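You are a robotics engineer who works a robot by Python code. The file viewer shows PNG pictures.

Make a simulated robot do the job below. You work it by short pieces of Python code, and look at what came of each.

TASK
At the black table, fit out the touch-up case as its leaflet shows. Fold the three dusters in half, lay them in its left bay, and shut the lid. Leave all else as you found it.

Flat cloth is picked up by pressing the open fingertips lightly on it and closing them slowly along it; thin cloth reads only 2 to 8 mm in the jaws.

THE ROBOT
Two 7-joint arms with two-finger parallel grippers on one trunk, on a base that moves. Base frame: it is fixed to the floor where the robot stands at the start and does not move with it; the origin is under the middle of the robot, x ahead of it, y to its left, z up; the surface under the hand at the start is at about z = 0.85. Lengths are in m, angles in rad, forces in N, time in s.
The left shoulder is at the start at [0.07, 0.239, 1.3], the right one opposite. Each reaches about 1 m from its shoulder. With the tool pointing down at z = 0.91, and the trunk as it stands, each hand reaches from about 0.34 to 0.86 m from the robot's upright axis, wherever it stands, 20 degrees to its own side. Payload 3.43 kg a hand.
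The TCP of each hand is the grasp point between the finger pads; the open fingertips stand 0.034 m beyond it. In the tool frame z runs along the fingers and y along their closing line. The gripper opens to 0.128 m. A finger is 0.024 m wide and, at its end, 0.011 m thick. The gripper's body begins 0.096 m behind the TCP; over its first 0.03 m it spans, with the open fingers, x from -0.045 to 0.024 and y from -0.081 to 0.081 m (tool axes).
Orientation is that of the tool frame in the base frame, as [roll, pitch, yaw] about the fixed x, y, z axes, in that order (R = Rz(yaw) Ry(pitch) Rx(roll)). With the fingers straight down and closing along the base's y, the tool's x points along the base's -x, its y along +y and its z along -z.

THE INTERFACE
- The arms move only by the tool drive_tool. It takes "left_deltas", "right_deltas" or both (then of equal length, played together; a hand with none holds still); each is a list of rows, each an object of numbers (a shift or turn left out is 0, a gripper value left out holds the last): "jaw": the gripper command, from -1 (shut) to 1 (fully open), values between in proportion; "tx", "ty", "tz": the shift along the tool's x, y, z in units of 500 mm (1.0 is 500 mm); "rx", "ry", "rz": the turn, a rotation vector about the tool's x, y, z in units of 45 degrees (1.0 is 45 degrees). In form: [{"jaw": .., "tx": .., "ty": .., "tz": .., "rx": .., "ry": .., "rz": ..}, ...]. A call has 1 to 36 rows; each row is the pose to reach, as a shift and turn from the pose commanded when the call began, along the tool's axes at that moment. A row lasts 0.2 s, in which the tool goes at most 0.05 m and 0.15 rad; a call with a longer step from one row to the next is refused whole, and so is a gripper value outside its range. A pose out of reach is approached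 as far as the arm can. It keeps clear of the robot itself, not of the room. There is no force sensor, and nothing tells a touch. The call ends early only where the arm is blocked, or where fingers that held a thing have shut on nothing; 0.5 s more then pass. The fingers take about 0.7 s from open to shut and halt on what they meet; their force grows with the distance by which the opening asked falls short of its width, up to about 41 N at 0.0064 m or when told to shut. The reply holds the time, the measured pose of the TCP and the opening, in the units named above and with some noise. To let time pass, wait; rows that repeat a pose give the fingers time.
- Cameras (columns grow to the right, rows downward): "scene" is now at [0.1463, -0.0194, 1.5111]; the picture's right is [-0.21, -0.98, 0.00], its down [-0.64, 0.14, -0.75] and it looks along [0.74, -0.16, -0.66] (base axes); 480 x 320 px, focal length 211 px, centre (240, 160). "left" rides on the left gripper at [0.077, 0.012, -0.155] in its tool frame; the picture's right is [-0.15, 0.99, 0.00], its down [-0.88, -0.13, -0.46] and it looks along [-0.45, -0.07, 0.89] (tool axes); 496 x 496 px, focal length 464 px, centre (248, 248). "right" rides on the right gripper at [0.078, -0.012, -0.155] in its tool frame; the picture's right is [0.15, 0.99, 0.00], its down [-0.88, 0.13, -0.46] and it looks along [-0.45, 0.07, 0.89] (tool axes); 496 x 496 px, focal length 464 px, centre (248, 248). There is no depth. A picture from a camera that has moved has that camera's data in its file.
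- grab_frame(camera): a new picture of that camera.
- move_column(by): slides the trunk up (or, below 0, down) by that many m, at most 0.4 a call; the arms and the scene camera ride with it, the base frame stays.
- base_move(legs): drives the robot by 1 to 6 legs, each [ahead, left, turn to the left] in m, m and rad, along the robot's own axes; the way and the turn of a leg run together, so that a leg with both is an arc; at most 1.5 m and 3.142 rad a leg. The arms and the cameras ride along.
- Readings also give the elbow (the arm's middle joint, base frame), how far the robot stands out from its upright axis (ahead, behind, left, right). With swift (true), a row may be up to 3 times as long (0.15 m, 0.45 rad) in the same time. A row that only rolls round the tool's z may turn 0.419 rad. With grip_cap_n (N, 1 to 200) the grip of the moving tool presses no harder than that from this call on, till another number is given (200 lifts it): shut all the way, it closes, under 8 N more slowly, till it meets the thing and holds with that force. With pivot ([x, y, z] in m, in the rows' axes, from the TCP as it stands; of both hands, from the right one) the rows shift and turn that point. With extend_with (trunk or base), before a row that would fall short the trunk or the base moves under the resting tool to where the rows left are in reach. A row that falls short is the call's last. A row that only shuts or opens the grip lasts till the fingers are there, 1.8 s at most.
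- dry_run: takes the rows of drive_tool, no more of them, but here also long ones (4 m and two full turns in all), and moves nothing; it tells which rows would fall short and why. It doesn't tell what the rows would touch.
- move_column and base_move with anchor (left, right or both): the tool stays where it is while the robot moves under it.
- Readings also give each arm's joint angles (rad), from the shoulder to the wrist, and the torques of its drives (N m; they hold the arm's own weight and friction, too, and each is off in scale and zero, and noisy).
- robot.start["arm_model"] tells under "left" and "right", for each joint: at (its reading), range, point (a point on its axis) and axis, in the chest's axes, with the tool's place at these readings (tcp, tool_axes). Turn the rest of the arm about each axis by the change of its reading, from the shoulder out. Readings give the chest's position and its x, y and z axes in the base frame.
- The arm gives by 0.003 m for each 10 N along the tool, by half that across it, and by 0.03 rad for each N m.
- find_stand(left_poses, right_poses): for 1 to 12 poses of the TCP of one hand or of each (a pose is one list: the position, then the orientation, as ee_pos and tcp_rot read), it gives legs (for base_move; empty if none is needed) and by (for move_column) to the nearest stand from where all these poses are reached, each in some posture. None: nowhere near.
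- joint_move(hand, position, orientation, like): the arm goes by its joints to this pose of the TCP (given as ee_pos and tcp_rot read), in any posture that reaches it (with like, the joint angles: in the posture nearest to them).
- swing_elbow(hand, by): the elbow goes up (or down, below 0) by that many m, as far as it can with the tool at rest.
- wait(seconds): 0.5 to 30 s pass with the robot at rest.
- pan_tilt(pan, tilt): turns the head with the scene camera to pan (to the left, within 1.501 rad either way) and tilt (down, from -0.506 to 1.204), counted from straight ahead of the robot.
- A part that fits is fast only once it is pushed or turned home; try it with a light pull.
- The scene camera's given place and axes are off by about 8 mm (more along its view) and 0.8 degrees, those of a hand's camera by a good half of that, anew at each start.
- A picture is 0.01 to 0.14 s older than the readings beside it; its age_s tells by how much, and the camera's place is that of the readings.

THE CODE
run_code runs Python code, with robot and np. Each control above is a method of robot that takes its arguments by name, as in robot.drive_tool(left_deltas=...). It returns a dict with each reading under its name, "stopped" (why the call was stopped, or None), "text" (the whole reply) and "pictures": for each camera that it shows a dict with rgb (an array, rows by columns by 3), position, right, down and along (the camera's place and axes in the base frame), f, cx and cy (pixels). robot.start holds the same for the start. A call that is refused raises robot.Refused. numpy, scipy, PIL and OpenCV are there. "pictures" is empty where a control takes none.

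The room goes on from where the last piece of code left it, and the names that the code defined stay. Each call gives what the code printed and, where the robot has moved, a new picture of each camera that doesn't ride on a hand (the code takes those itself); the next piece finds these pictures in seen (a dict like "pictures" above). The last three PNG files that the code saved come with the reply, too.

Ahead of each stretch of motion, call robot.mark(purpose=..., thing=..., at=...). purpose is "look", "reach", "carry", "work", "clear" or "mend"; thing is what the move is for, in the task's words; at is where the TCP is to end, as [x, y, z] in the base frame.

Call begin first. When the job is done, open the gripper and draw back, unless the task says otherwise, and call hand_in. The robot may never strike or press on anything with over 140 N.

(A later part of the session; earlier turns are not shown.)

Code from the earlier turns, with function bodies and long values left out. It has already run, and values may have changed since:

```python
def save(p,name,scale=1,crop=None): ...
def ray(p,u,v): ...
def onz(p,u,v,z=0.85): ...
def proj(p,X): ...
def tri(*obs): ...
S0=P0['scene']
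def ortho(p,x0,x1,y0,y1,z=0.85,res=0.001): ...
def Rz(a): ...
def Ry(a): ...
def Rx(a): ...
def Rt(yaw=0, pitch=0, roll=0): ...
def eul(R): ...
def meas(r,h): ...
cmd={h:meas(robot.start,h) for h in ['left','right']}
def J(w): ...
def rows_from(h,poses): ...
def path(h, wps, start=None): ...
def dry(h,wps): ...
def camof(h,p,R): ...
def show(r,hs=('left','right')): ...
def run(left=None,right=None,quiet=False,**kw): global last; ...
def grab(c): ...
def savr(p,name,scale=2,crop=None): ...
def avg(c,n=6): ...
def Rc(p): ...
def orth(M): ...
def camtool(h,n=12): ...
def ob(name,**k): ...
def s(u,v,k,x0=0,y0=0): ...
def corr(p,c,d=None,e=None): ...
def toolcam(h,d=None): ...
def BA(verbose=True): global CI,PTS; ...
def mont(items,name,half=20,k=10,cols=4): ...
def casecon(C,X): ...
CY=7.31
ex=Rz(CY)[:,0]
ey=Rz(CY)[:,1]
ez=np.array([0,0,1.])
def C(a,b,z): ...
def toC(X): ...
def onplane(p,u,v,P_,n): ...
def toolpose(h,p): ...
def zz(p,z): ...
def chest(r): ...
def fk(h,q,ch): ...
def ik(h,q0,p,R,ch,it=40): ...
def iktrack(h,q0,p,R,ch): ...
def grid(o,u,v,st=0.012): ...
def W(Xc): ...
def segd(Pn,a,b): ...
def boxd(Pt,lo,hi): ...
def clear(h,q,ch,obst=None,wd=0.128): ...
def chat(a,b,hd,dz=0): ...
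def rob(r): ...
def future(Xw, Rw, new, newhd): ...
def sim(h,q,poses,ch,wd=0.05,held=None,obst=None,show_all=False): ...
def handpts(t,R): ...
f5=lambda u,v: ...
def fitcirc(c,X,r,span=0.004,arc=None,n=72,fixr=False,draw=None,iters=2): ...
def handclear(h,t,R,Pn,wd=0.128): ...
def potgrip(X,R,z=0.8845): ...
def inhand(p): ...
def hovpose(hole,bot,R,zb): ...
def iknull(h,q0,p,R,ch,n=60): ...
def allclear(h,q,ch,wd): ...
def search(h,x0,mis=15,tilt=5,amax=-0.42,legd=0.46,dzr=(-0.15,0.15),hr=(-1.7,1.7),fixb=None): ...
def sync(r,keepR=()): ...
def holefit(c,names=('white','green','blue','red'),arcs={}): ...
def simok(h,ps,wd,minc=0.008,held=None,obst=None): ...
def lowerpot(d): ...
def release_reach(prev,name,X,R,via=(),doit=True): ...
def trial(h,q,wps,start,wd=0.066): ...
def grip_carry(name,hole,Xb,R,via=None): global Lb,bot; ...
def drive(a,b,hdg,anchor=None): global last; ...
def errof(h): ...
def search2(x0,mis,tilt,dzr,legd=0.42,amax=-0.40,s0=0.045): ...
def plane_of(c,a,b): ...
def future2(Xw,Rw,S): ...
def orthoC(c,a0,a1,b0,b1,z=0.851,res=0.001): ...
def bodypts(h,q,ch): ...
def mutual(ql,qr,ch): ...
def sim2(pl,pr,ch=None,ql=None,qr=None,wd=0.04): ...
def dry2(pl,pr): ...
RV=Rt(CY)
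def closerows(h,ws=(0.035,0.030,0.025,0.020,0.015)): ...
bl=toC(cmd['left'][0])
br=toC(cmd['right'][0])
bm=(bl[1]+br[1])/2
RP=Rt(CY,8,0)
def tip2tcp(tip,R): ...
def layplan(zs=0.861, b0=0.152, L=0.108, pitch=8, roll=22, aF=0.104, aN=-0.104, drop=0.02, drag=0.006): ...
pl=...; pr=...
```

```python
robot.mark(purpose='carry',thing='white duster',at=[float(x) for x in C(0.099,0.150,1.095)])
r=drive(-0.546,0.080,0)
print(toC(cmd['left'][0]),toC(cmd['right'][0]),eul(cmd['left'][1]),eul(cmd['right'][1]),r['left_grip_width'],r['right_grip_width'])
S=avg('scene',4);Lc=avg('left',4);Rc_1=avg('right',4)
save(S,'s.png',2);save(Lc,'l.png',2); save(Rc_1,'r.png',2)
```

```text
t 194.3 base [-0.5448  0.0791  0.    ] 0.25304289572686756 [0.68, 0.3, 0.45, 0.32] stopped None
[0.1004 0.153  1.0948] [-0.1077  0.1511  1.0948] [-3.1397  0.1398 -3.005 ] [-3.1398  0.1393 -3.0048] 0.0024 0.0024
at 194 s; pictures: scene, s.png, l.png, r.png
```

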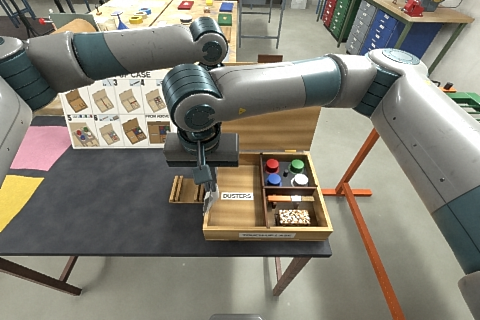

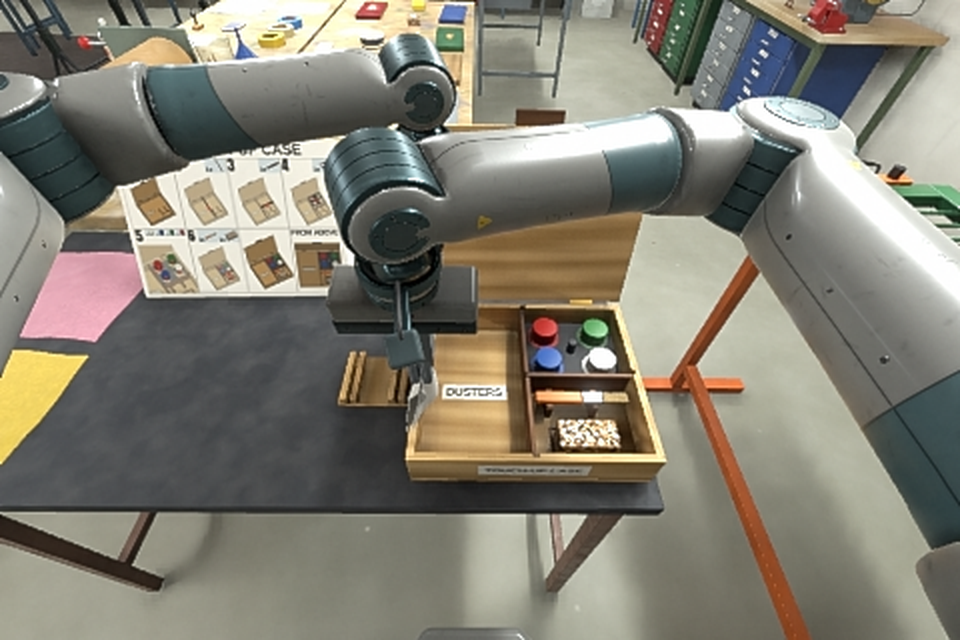

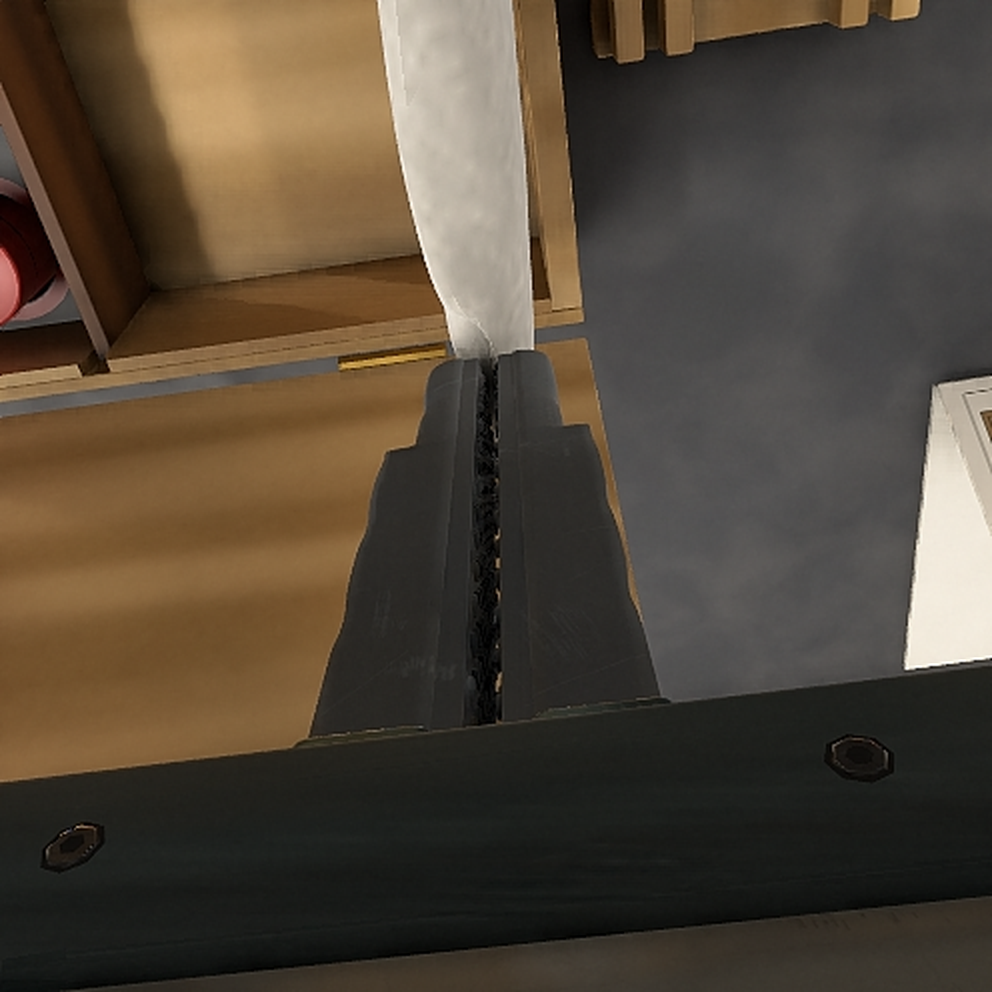

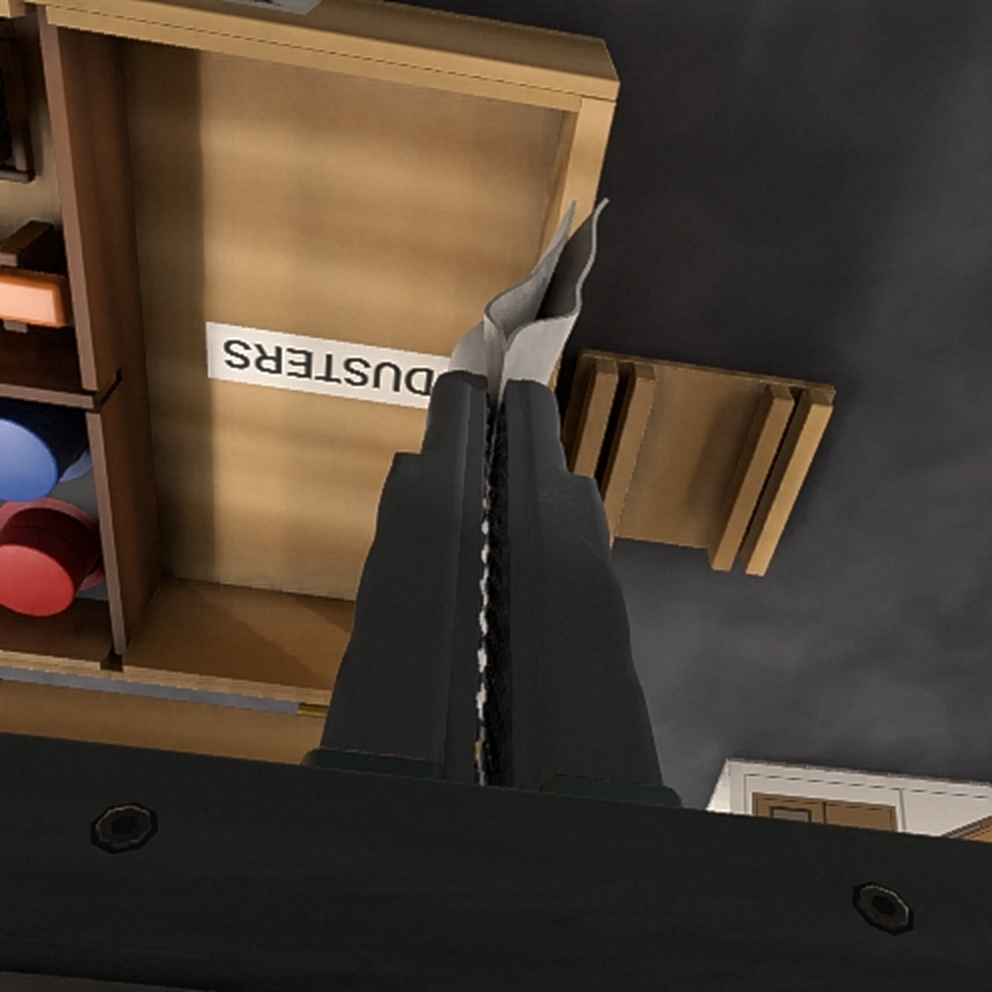

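```python
from PIL import Image,ImageDraw
def overlay(c,pts,name,scale=2,crop=None,lines=()):
    im=Image.fromarray(np.asarray(c['rgb']).clip(0,255).astype(np.uint8)).resize((c['rgb'].shape[1]*scale,c['rgb'].shape[0]*scale),Image.BICUBIC)
    d=ImageDraw.Draw(im)
    for X in pts:
        u,v=proj(c,X)*scale;d.ellipse([u-3,v-3,u+3,v+3],outline=(255,0,0))
    for X,Y in lines:
        u,v=proj(c,X)*scale;u2,v2=proj(c,Y)*scale;d.line([u,v,u2,v2],fill=(0,255,0))
    if crop: im=im.crop([int(x*scale) for x in crop])
    im.save(name)
def baylines():
    Ls=[]
    for z,(a0,a1,b0,b1) in ((0.926,(-0.15,0.15,-0.181,0.181)),(0.926,(-0.139,0.14,-0.169,0.169)),(0.861,(-0.139,0.14,0.003,0.169))):
        P=[C(a0,b0,z),C(a0,b1,z),C(a1,b1,z),C(a1,b0,z)]
        for i in range(4):
            for s in range(6): Ls.append((P[i]+(P[(i+1)%4]-P[i])*s/6,P[i]+(P[(i+1)%4]-P[i])*(s+0.5)/6))
    return Ls
cS=corr(S,'scene');cL=corr(Lc,'left');cR=corr(Rc_1,'right')
overlay(cS,[],'s.png',8,(180,140,290,250),baylines())
overlay(cL,[],'l.png',2,None,baylines());overlay(cR,[],'r.png',2,None,baylines())
```

```text
at 194 s; pictures: s.png, l.png, r.png
```

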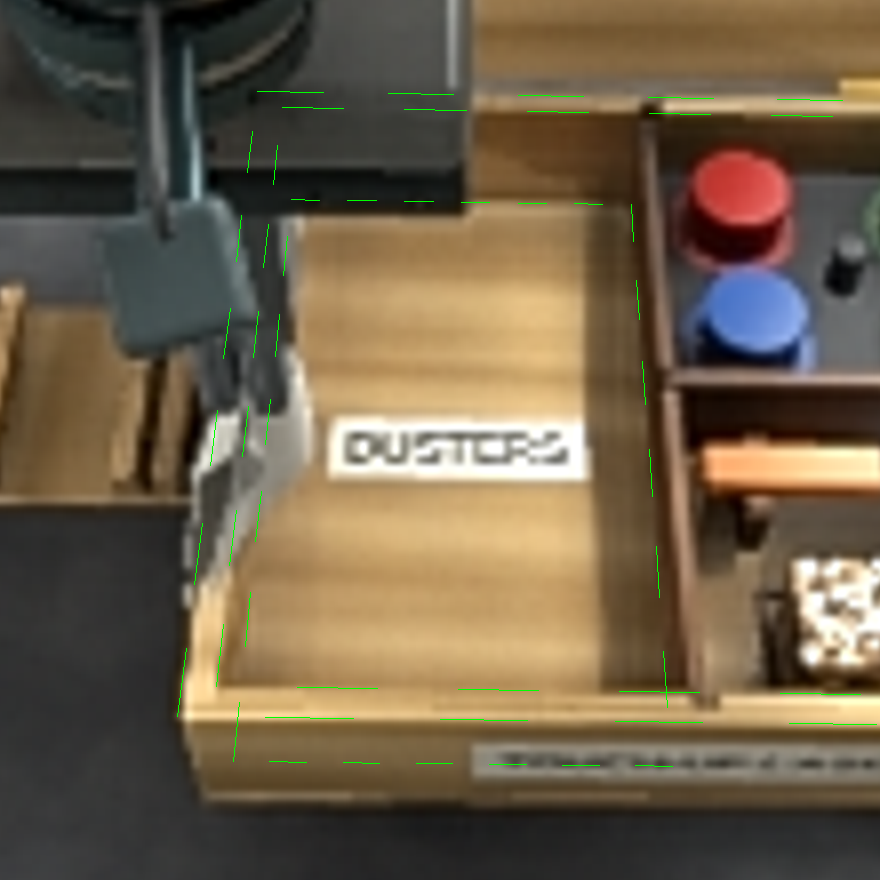

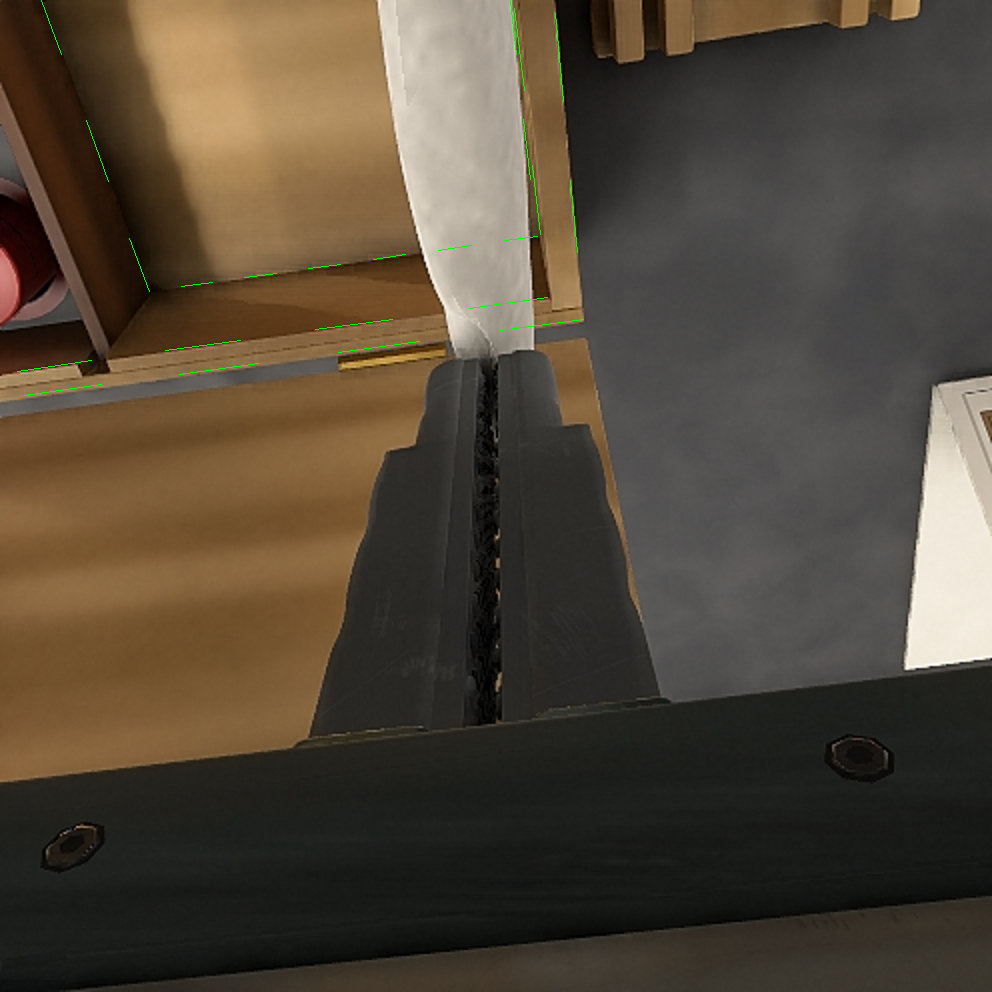

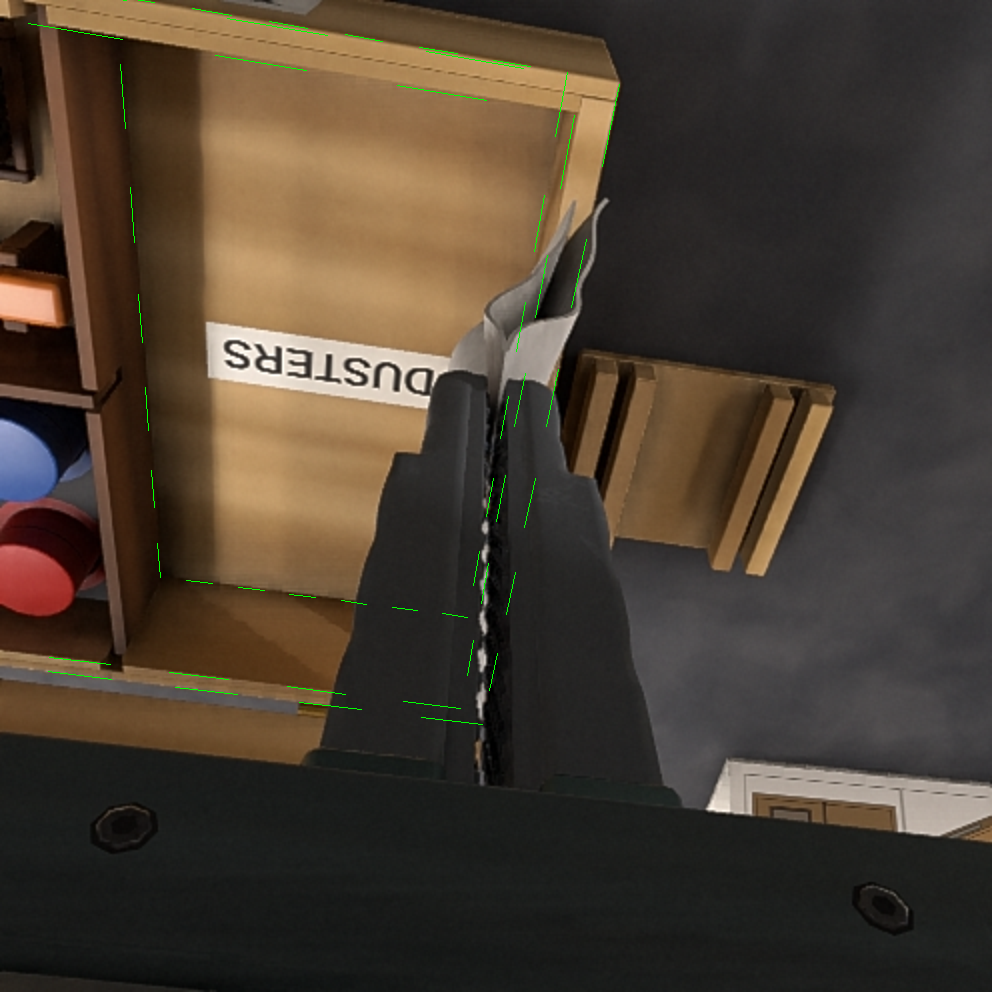

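```python
X,e=tri((cS,180+188/8,140+606/8),(cR,607/2,199/2));print(toC(X),e)
X,e=tri((cS,180+212/8,140+585/8),(cR,574/2,202/2));print(toC(X),e)
for z in (0.94,0.95,0.96): print(z,toC(onz(cR,607/2,199/2,z)),toC(onz(cR,574/2,202/2,z)))
for z in (0.95,1.0,1.05): print(z,toC(onz(cL,380/2,0,z)),toC(onz(cL,513/2,0,z)),toC(onz(cL,533/2,345/2,z)))
```

```text
[-0.1228  0.1794  0.9535] [0.0017, 0.0017]
[-0.128   0.1676  0.9784] [0.0012, 0.0012]
0.94 [-0.119   0.1829  0.94  ] [-0.1164  0.1728  0.94  ]
0.95 [-0.122   0.1815  0.95  ] [-0.1195  0.1717  0.95  ]
0.96 [-0.125   0.1801  0.96  ] [-0.1225  0.1707  0.96  ]
0.95 [0.0366 0.1319 0.95  ] [0.0417 0.1682 0.95  ] [0.146  0.1618 0.95  ]
1.0 [0.0315 0.1372 1.    ] [0.0357 0.1672 1.    ] [0.1219 0.1618 1.    ]
1.05 [0.0264 0.1424 1.05  ] [0.0298 0.1661 1.05  ] [0.0979 0.1619 1.05  ]
at 194 s; pictures: none, as the robot has not moved
```

```python
def tipways(pts,pitch=8,aF=0.104,aN=-0.104,dbN=0.0):
    out={}
    for h,a,db in (('left',aF,0.0),('right',aN,dbN)):
        w=[]
        for q in pts:
            b,z,ro,v=q[:4]
            R=Rt(CY,pitch,ro);d=dict(p=tip2tcp(C(a,b+db,z),R),R=R,v=v,w=0.08)
            if len(q)>4: d['j']=q[4]
            w.append(d)
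        out[h]=w
    return out
def divclear(p,R,wd):
    # clearance of the fingers from the long divider's left face/top edge
    Pn=np.array([C(a,0.003,z) for a in np.arange(-0.14,0.14,0.004) for z in (0.915,0.90,0.885)])
    Pt=(Pn-p)@R
    d=[]
    for s in (1,-1):
        for z0,z1,t in ((-0.011,0.034,0.0108),(-0.1,-0.011,0.016)):
            lo,hi=sorted((s*wd/2,s*(wd/2+t)))
            d.append(boxd(Pt,[-.013,lo,z0],[.013,hi,z1]).min())
    return round(float(min(d)),4)
pts=[(0.133,1.042,0,0.015),(0.134,1.02,0,0.025),(0.139,0.976,0,0.025),(0.133,0.965,1,0.02),(0.120,0.955,3,0.02),(0.041,0.877,15,0.02)]
lp=tipways(pts)
pl=path('left',lp['left']);pr=path('right',lp['right'])
print(len(pl),len(pr),[divclear(p,R,0.003) for p,R,j in pl[-2:]])
n=max(len(pl),len(pr))
o=sim2(pl,pr,wd=0.003)
if len(pl)==len(pr) and o[2]<0.002 and o[4]>0.01 and dry2(pl,pr):
    robot.mark(purpose='carry',thing='white duster',at=[float(x) for x in pl[-1][0]])
    r=run(left=pl,right=pr)
    save(grab('scene'),'s.png',4,(150,110,350,260));save(grab('left'),'l.png',2); save(grab('right'),'r.png',2)
```

```text
13 13 [0.0272, 0.0089]
ikerr 0.0 mutual 0.031 clear (0.019, 'left', 'lid', 'plug') joint margin (np.float64(0.25), 'right', 4) [ 1.4 -0.  -1.8  1.2  1.3 -1.5  1.3] [ 1.2  0.6 -1.7  2.3 -2.2  1.3 -1.4]
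every row is in reach
t 198.2 stopped: None
left pos [ 0.6682 -0.063   0.9089] err [ 0.0008 -0.0019 -0.0006] roterr [ 0.002 -0.001 -0.002] grip 0.0024 elbow [0.482, 0.161, 1.222] 
   q [1.401, -0.028, -1.775, 1.246, 1.264, -1.546, 1.347] tq [30.53, -1.61, 11.54, -0.56, -0.26, -0.35, -0.15]
right pos [ 0.4623 -0.0892  0.9098] err [ 0.0012 -0.0016  0.0003] roterr [ 0.    -0.004  0.001] grip 0.0024 elbow [0.5, -0.484, 1.168] 
   q [1.222, 0.576, -1.702, 2.274, -2.192, 1.29, -1.395] tq [14.62, 0.7, 5.22, 5.15, -0.03, -0.26, 0.08]
at 198 s; pictures: scene, s.png, l.png, r.png
```

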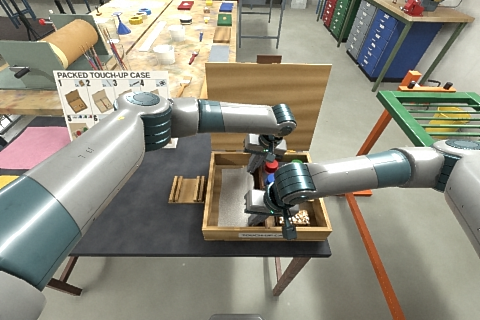

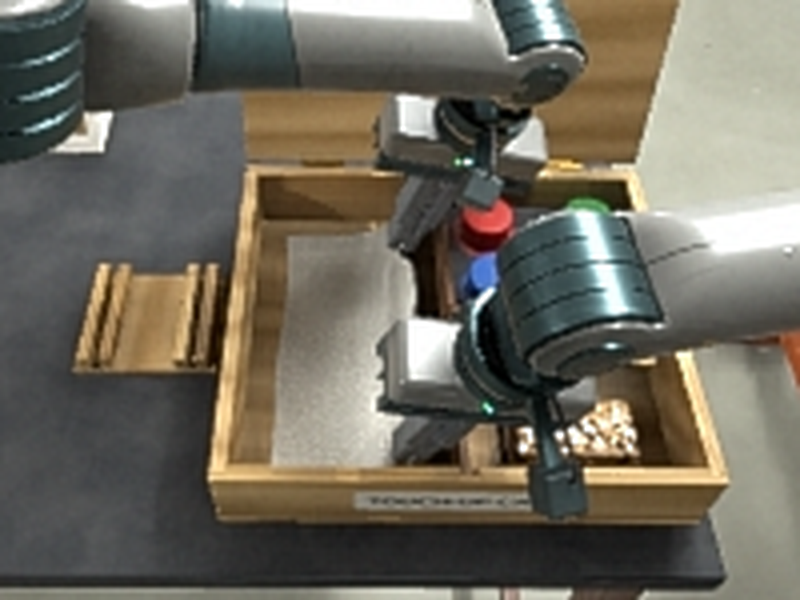

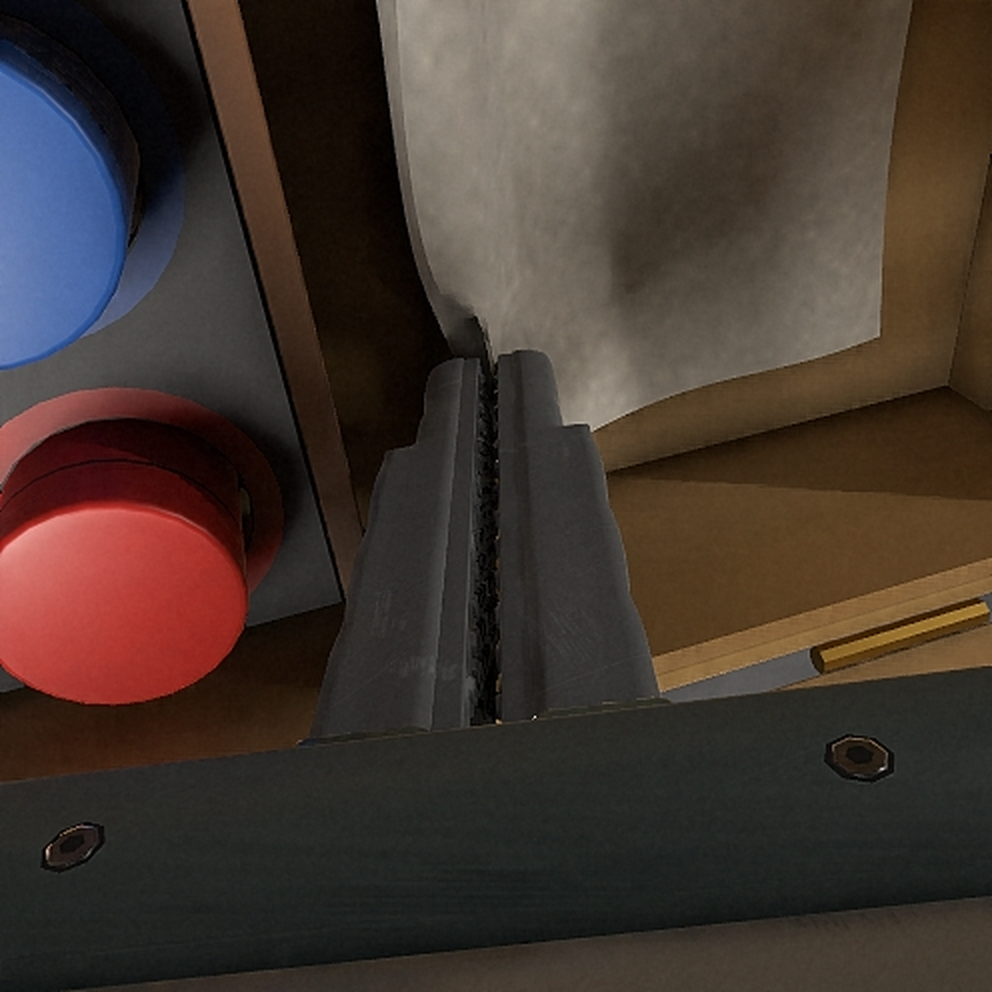

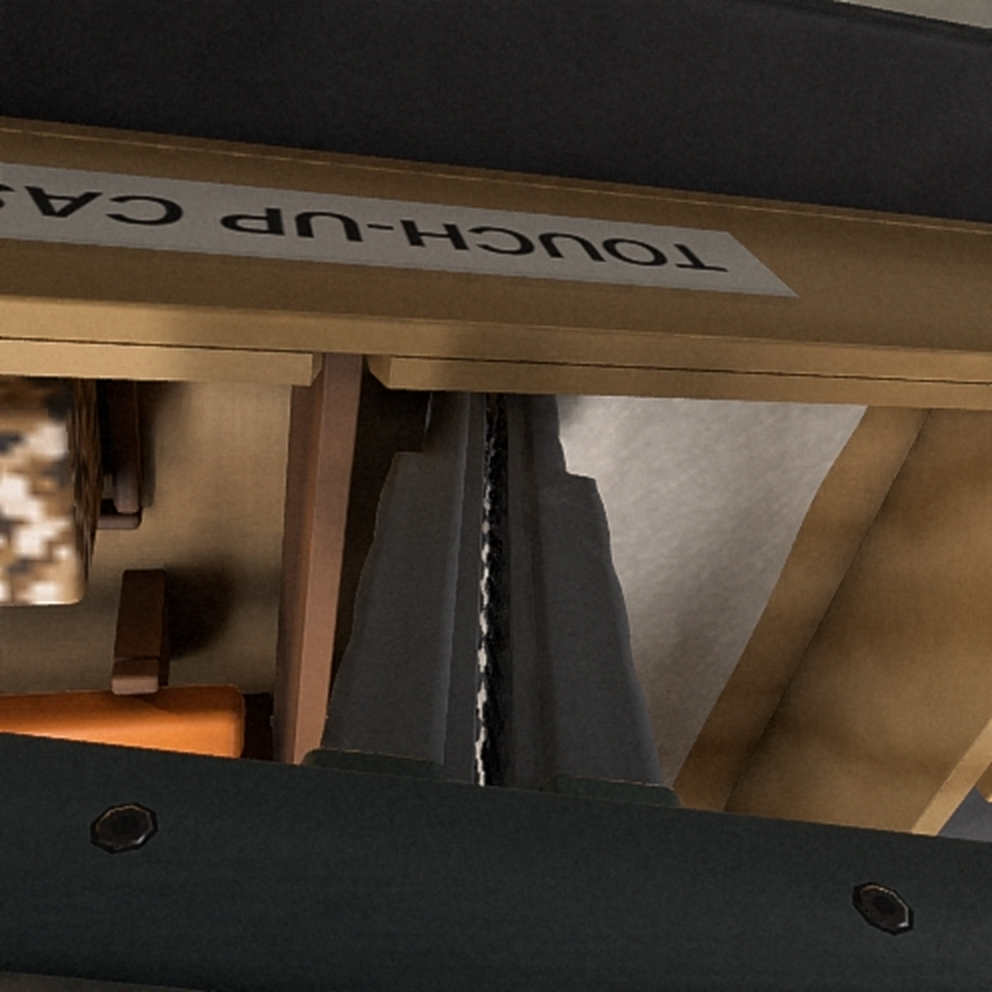

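```python
def release_paths(trav,wopen=0.018):
    out={}
    for h in ('left','right'):
        p,R=cmd[h]
        p1=p+0.005*R[:,1];p2=p+0.007*R[:,1]
        out[h]=path(h,[dict(p=p1,j=-1.0),dict(p=p2,j=J(wopen),n=2),dict(p=p2+0.012*ez,v=0.012),dict(p=p2+0.065*ez-0.004*ex,v=0.03),dict(p=trav[h],R=RV,j=J(0.04),v=0.04,n=4)])
    return out['left'],out['right']
trav={'left':C(0.061,0.149,1.0),'right':C(-0.149,0.152,1.0)}
pl,pr=release_paths(trav)
print(len(pl),len(pr),[divclear(p,R,0.018) for p,R,j in pl[:7]])
o=sim2(pl,pr,wd=0.02)
if len(pl)==len(pr) and o[2]<0.002 and o[4]>0.01 and dry2(pl,pr):
    robot.mark(purpose='clear',thing='white duster',at=[float(x) for x in pl[-1][0]])
    r=run(left=pl,right=pr)
    S=avg('scene',4);Lc=avg('left',4);Rc_1=avg('right',4)
    save(S,'s.png',4,(150,110,350,260));save(Lc,'l.png',2); save(Rc_1,'r.png',2)
```

```text
11 11 [0.0064, 0.0074, 0.0084, 0.0102, 0.014, 0.0235, 0.0337]
ikerr 0.0001 mutual 0.031 clear (0.02, 'left', 'lid', 'plug') joint margin (np.float64(0.18), 'right', 4) [ 1.5  0.4 -1.6  1.7  1.5 -1.5  1.3] [ 1.4  0.1 -1.6  2.1 -1.7  1.6 -1.2]
every row is in reach
t 201.2 stopped: None
left pos [0.6146 0.048  1.0001] err [ 0.0002 -0.0019  0.0001] roterr [ 0.004 -0.004 -0.   ] grip 0.0403 elbow [0.441, 0.342, 1.257] 
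   q [1.464, 0.41, -1.583, 1.691, 1.461, -1.524, 1.279] tq [29.39, 0.25, 13.54, -0.33, 0.16, -0.07, -0.13]
right pos [0.4064 0.0251 1.0003] err [ 0.0006 -0.001   0.0003] roterr [ 0.    -0.    -0.003] grip 0.0403 elbow [0.546, -0.281, 1.237] 
   q [1.428, 0.101, -1.614, 2.079, -1.73, 1.592, -1.162] tq [15.89, -2.49, 5.94, 1.94, -0.11, -0.12, 0.07]
at 201 s; pictures: scene, s.png, l.png, r.png
```

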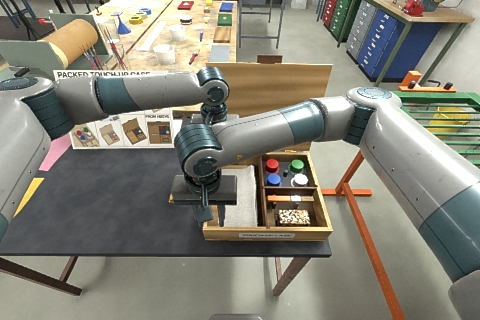

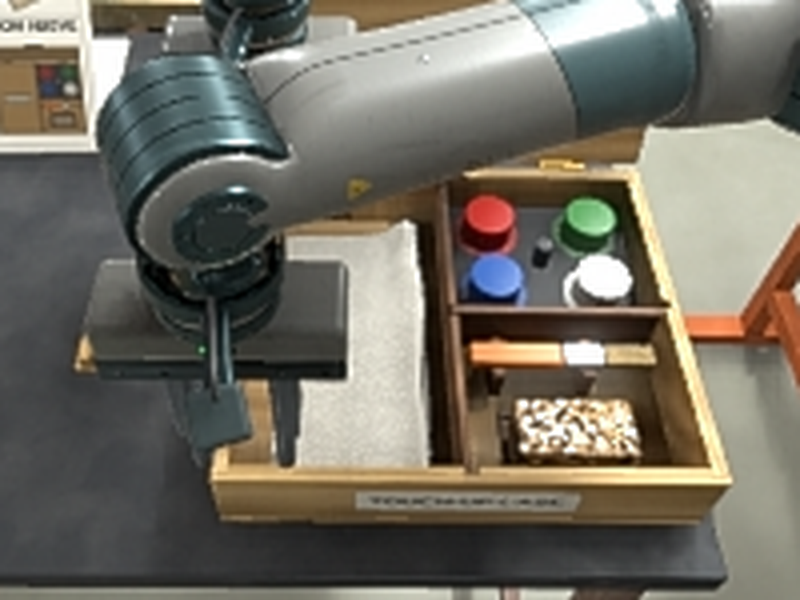

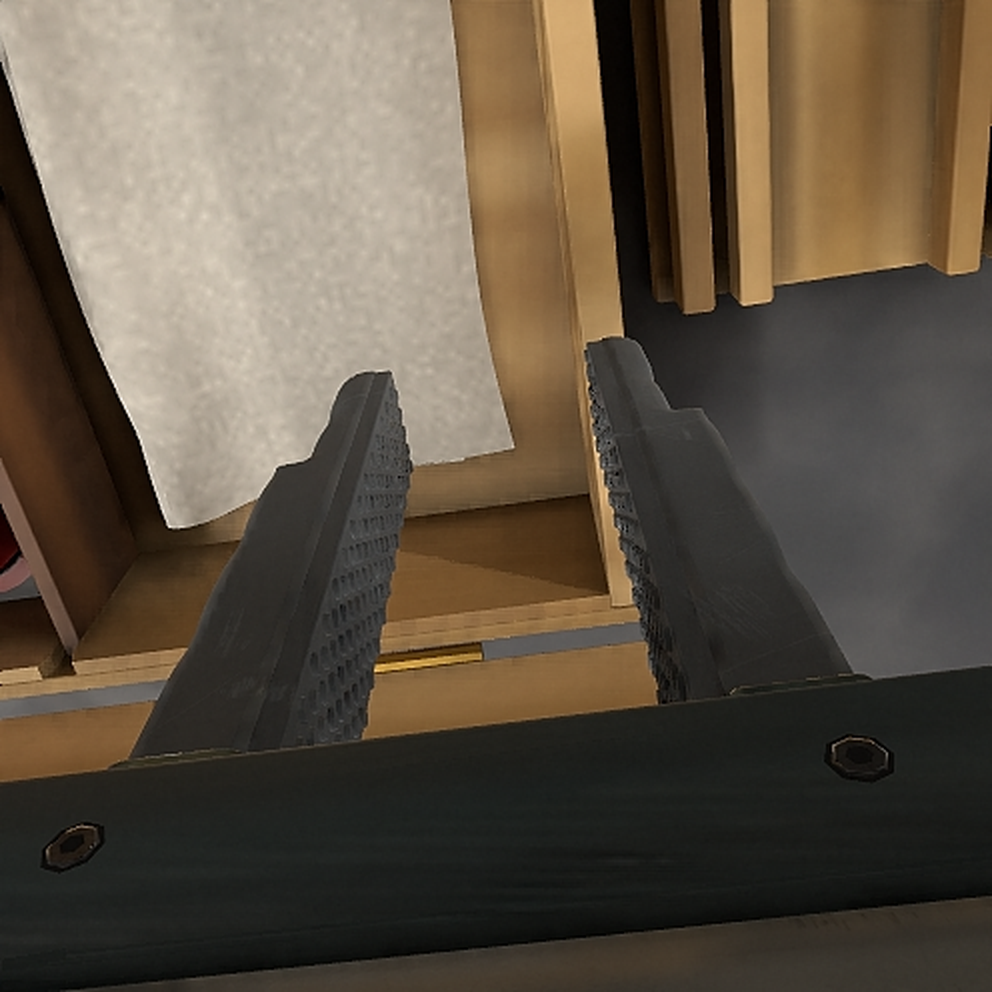

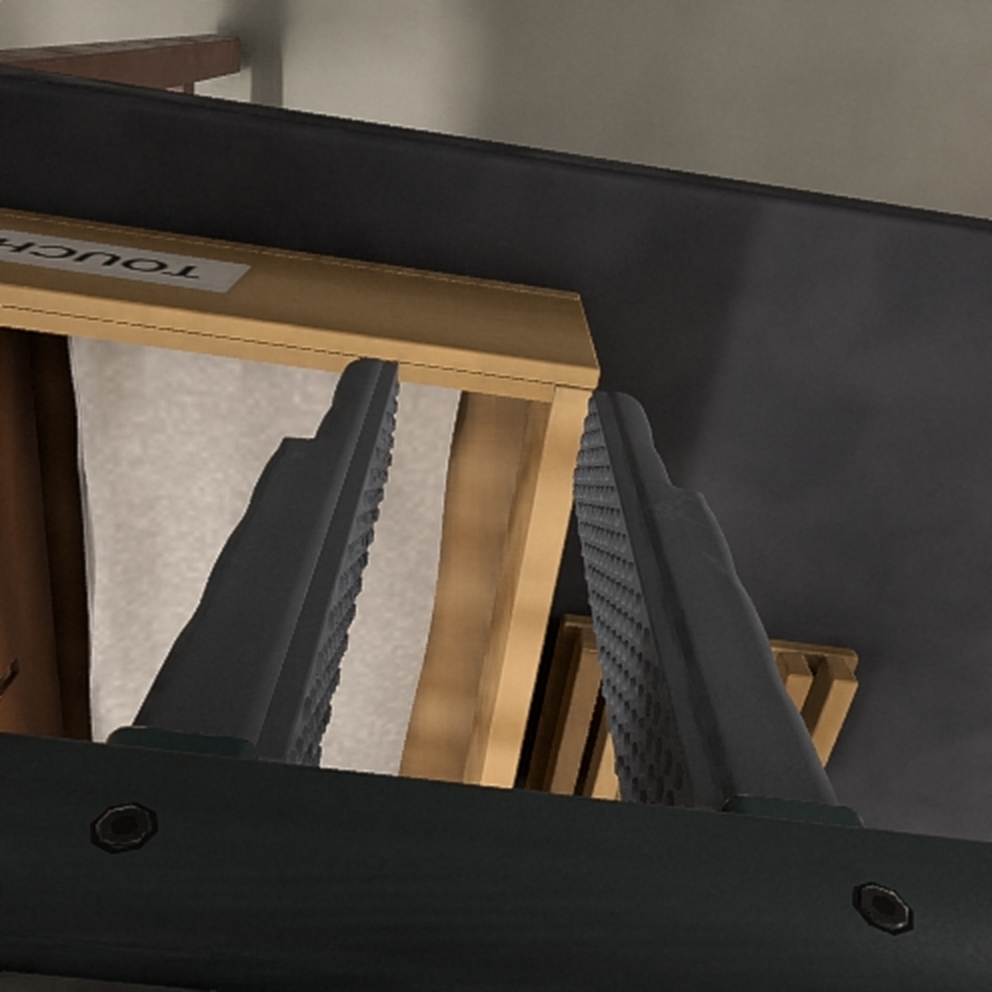

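```python
cS=corr(S,'scene');cL=corr(Lc,'left');cR=corr(Rc_1,'right')
print('free edge',[np.round(toC(onz(cL,u/2,v/2,0.865)),3) for u,v in ((514,449),(480,300),(452,2))],[np.round(toC(onz(cR,u/2,v/2,0.865)),3) for u,v in ((462,392),(443,520),(402,775))])
print('fold',[np.round(toC(onz(cL,u/2,v/2,0.873)),3) for u,v in ((170,526),(130,420),(75,300),(2,60))],[np.round(toC(onz(cR,u/2,v/2,0.873)),3) for u,v in ((68,338),(85,520),(92,740))])
print(toC(tri((cL,172/2,527/2),(cS,150+410/4,110+222/4))[0]),toC(tri((cL,514/2,449/2),(cS,150+288/4,110+237/4))[0]))
c0=corr(S0 if 'S0' in globals() and isinstance(S0,dict) and 'rgb' in S0 else S,'scene')
```

```text
free edge [array([0.117, 0.144, 0.865]), array([0.064, 0.141, 0.865]), array([-0.019,  0.146,  0.865])] [array([-0.116,  0.145,  0.865]), array([-0.067,  0.145,  0.865]), array([0.056, 0.143, 0.865])]
fold [array([0.125, 0.022, 0.873]), array([0.084, 0.022, 0.873]), array([0.044, 0.018, 0.873]), array([-0.024,  0.022,  0.873])] [array([-0.119,  0.021,  0.873]), array([-0.053,  0.022,  0.873]), array([0.048, 0.02 , 0.873])]
[0.12   0.0281 0.8843] [0.1185 0.1438 0.8619]
at 201 s; pictures: none, as the robot has not moved
```

```python
robot.mark(purpose='reach',thing='yellow duster',at=[float(x) for x in C(0.061,0.922,1.0)])
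r=drive(-0.546,0.853,0)
print(toC(cmd['left'][0]),toC(cmd['right'][0]),errof('left'),errof('right'))
S=avg('scene',4);Lc=avg('left',4);Rc_1=avg('right',4)
cS=corr(S,'scene');cL=corr(Lc,'left');cR=corr(Rc_1,'right')
save(S,'s.png',2);save(Lc,'l.png',2); save(Rc_1,'r.png',2)
```

```text
t 205.8 base [-0.5419  0.8518  0.    ] -0.5490980174562861 [0.66, 0.3, 0.45, 0.32] stopped None
[0.0638 0.91   1.    ] [-0.1468  0.9156  0.9998] [ 0.0004 -0.0024  0.0005] [ 0.0008 -0.0009  0.0005]
at 206 s; pictures: scene, s.png, l.png, r.png
```

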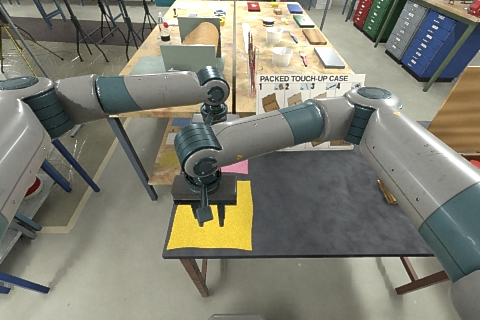

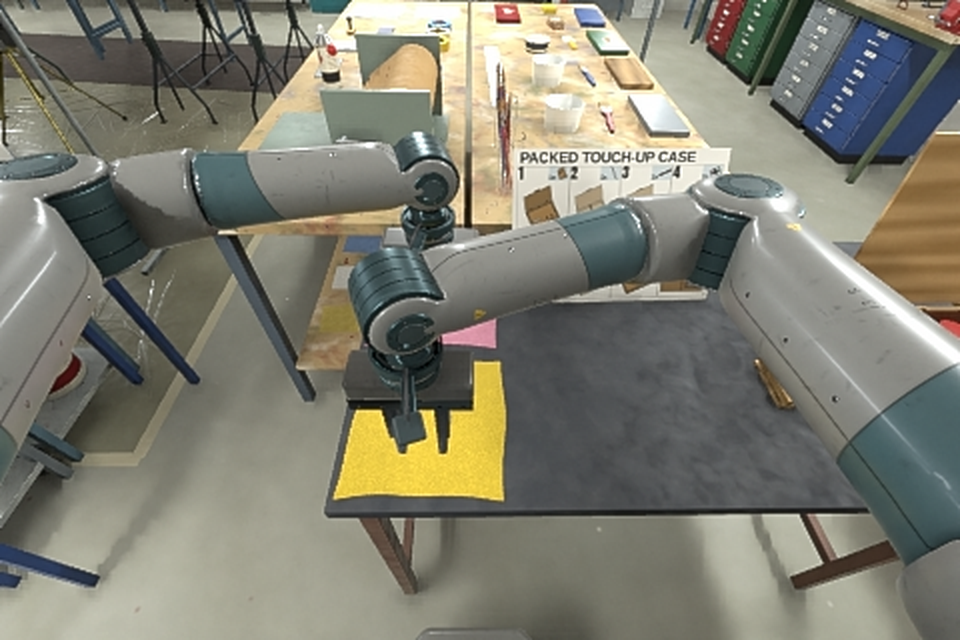

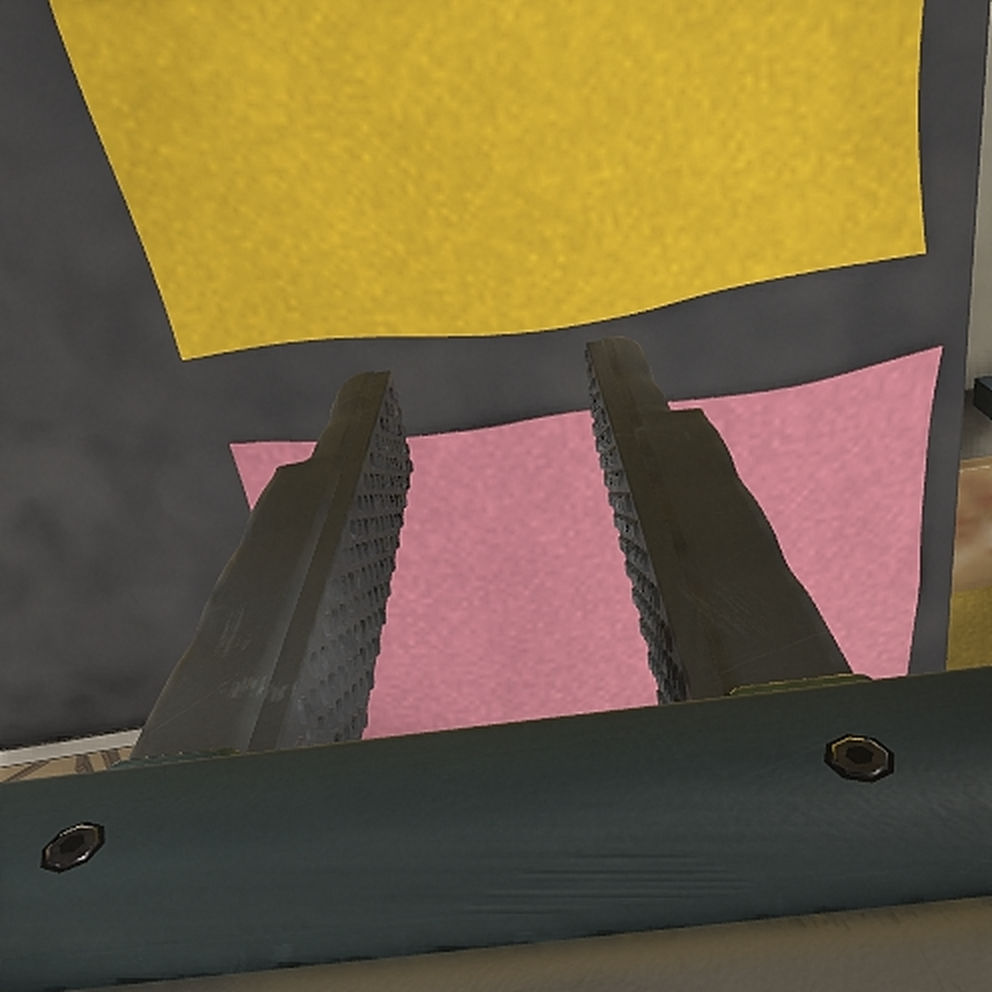

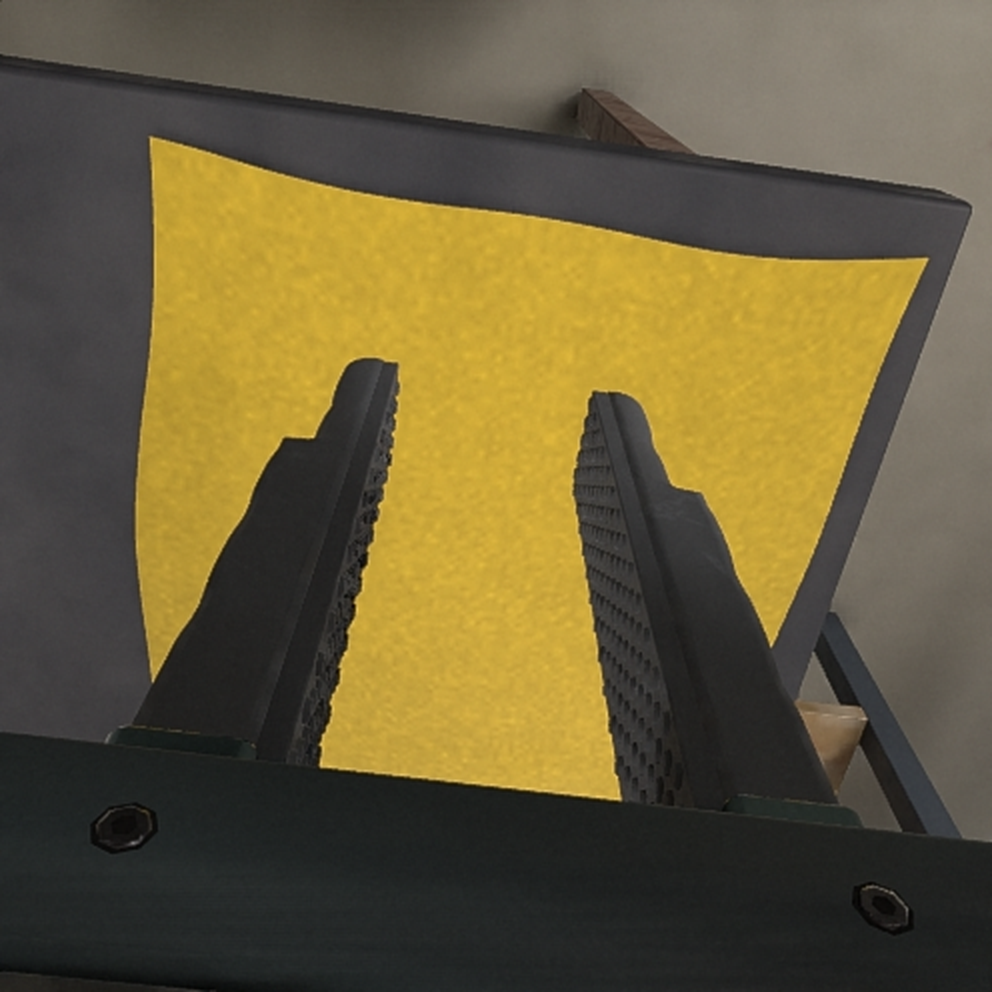

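```python
def pp(c,pts,z=0.8515): 
    o=np.array([toC(onz(c,u/2,v/2,z)) for u,v in pts]);print(o[:,:2].round(4).tolist());return o
yf=pp(cL,[(183,359),(926,253),(540,331)])
yn=pp(cR,[(149,136),(928,258),(550,217)])
pk=pp(cL,[(230,443),(943,346),(585,410)])
print('far mid b',yf[:2,1].mean(),'near mid b',yn[:2,1].mean(),'pink near mid b',pk[:2,1].mean())
```

```text
[[0.074, 0.798], [0.0787, 1.0467], [0.0841, 0.9195]]
[[-0.1786, 0.8043], [-0.1747, 1.0528], [-0.1711, 0.9296]]
[[0.1068, 0.8047], [0.1115, 1.0538], [0.1148, 0.9311]]
far mid b 0.9223472333687401 near mid b 0.9285275777215893 pink near mid b 0.9292861565647692
at 206 s; pictures: none, as the robot has not moved
```

```python
def resync(h):
    tp,tR=toolpose(h,avg(h,12));cmd[h]=(tp.copy(),tR.copy())
def press_and_pinch(F,N,name,Rr=None):
    Rr=RV if Rr is None else Rr
    pl=path('left',[dict(p=zz(F,0.93),R=Rr,v=0.04),dict(p=zz(F,0.897),v=0.02),dict(p=F,v=0.005)])
    pr=path('right',[dict(p=zz(N,0.93),R=Rr,v=0.04),dict(p=zz(N,0.897),v=0.02),dict(p=N,v=0.005)])
    o=sim2(pl,pr)
    assert len(pl)==len(pr) and o[2]<0.002 and o[3]>0.02 and o[4]>0.01 and dry2(pl,pr)
    robot.mark(purpose='reach',thing=name,at=[float(x) for x in F])
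    r=run(left=pl,right=pr)
    eL=r['left_ee_pos'][2]-F[2];eR=r['right_ee_pos'][2]-N[2]
    if not(0.001<eL<0.0045 and 0.001<eR<0.0045):
        print('contact unclear',eL,eR);return r
    robot.mark(purpose='work',thing=name,at=[float(x) for x in F])
    r=run(left=closerows('left'),right=closerows('right'))
    if r.get('stopped'):
        r=run(left=[(zz(cmd['left'][0],0.8848),cmd['left'][1],-1.0)]*2,right=[(zz(cmd['right'][0],0.8848),cmd['right'][1],-1.0)]*2)
    return r
for h in cmd: resync(h)
r=press_and_pinch(C(0.062,0.9230,0.8835),C(-0.149,0.9278,0.8835),'yellow duster')
save(grab('left'),'l.png',2); save(grab('right'),'r.png',2)
```

```text
ikerr 0.0 mutual 0.035 clear (0.18, 'left', 'leaf', 'body') joint margin (np.float64(0.45), 'right', 6) [ 1.3  0.4 -1.7  1.6  1.3 -1.4  1.2] [ 1.3  0.1 -1.8  1.9 -1.9  1.5 -1.2]
every row is in reach
t 207.6 stopped: None
left pos [0.5165 0.8181 0.8857] err [-0.0005  0.0004  0.0022] roterr [-0.002 -0.002 -0.   ] grip 0.0403 elbow [0.338, 1.098, 1.193] 
   q [1.311, 0.415, -1.663, 1.614, 1.316, -1.389, 1.241] tq [26.04, -0.16, 10.8, 0.42, 0.28, 0.49, -0.08]
right pos [0.3068 0.7953 0.8858] err [-0.0003 -0.0003  0.0023] roterr [ 0.    -0.002 -0.   ] grip 0.0403 elbow [0.429, 0.483, 1.165] 
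   q [1.265, 0.073, -1.775, 1.955, -1.944, 1.485, -1.22] tq [14.24, -3.58, 4.73, 3.07, -0.07, -0.32, 0.06]
t 210.1 stopped: None
left pos [0.5162 0.8181 0.8856] err [-0.0008  0.0004  0.0021] roterr [ 0.002 -0.002 -0.   ] grip 0.0024 elbow [0.338, 1.099, 1.193] 
   q [1.311, 0.417, -1.662, 1.616, 1.316, -1.388, 1.241] tq [25.64, 1.38, 10.97, 0.12, -0.15, 0.17, -0.08]
right pos [0.3075 0.7957 0.8858] err [0.0004 0.0001 0.0023] roterr [-0.002  0.002 -0.002] grip 0.0024 elbow [0.429, 0.483, 1.165] 
   q [1.265, 0.075, -1.773, 1.951, -1.941, 1.482, -1.227] tq [14.12, -1.45, 4.59, 3.2, -0.06, 0.04, 0.11]
at 210 s; pictures: scene, l.png, r.png
```

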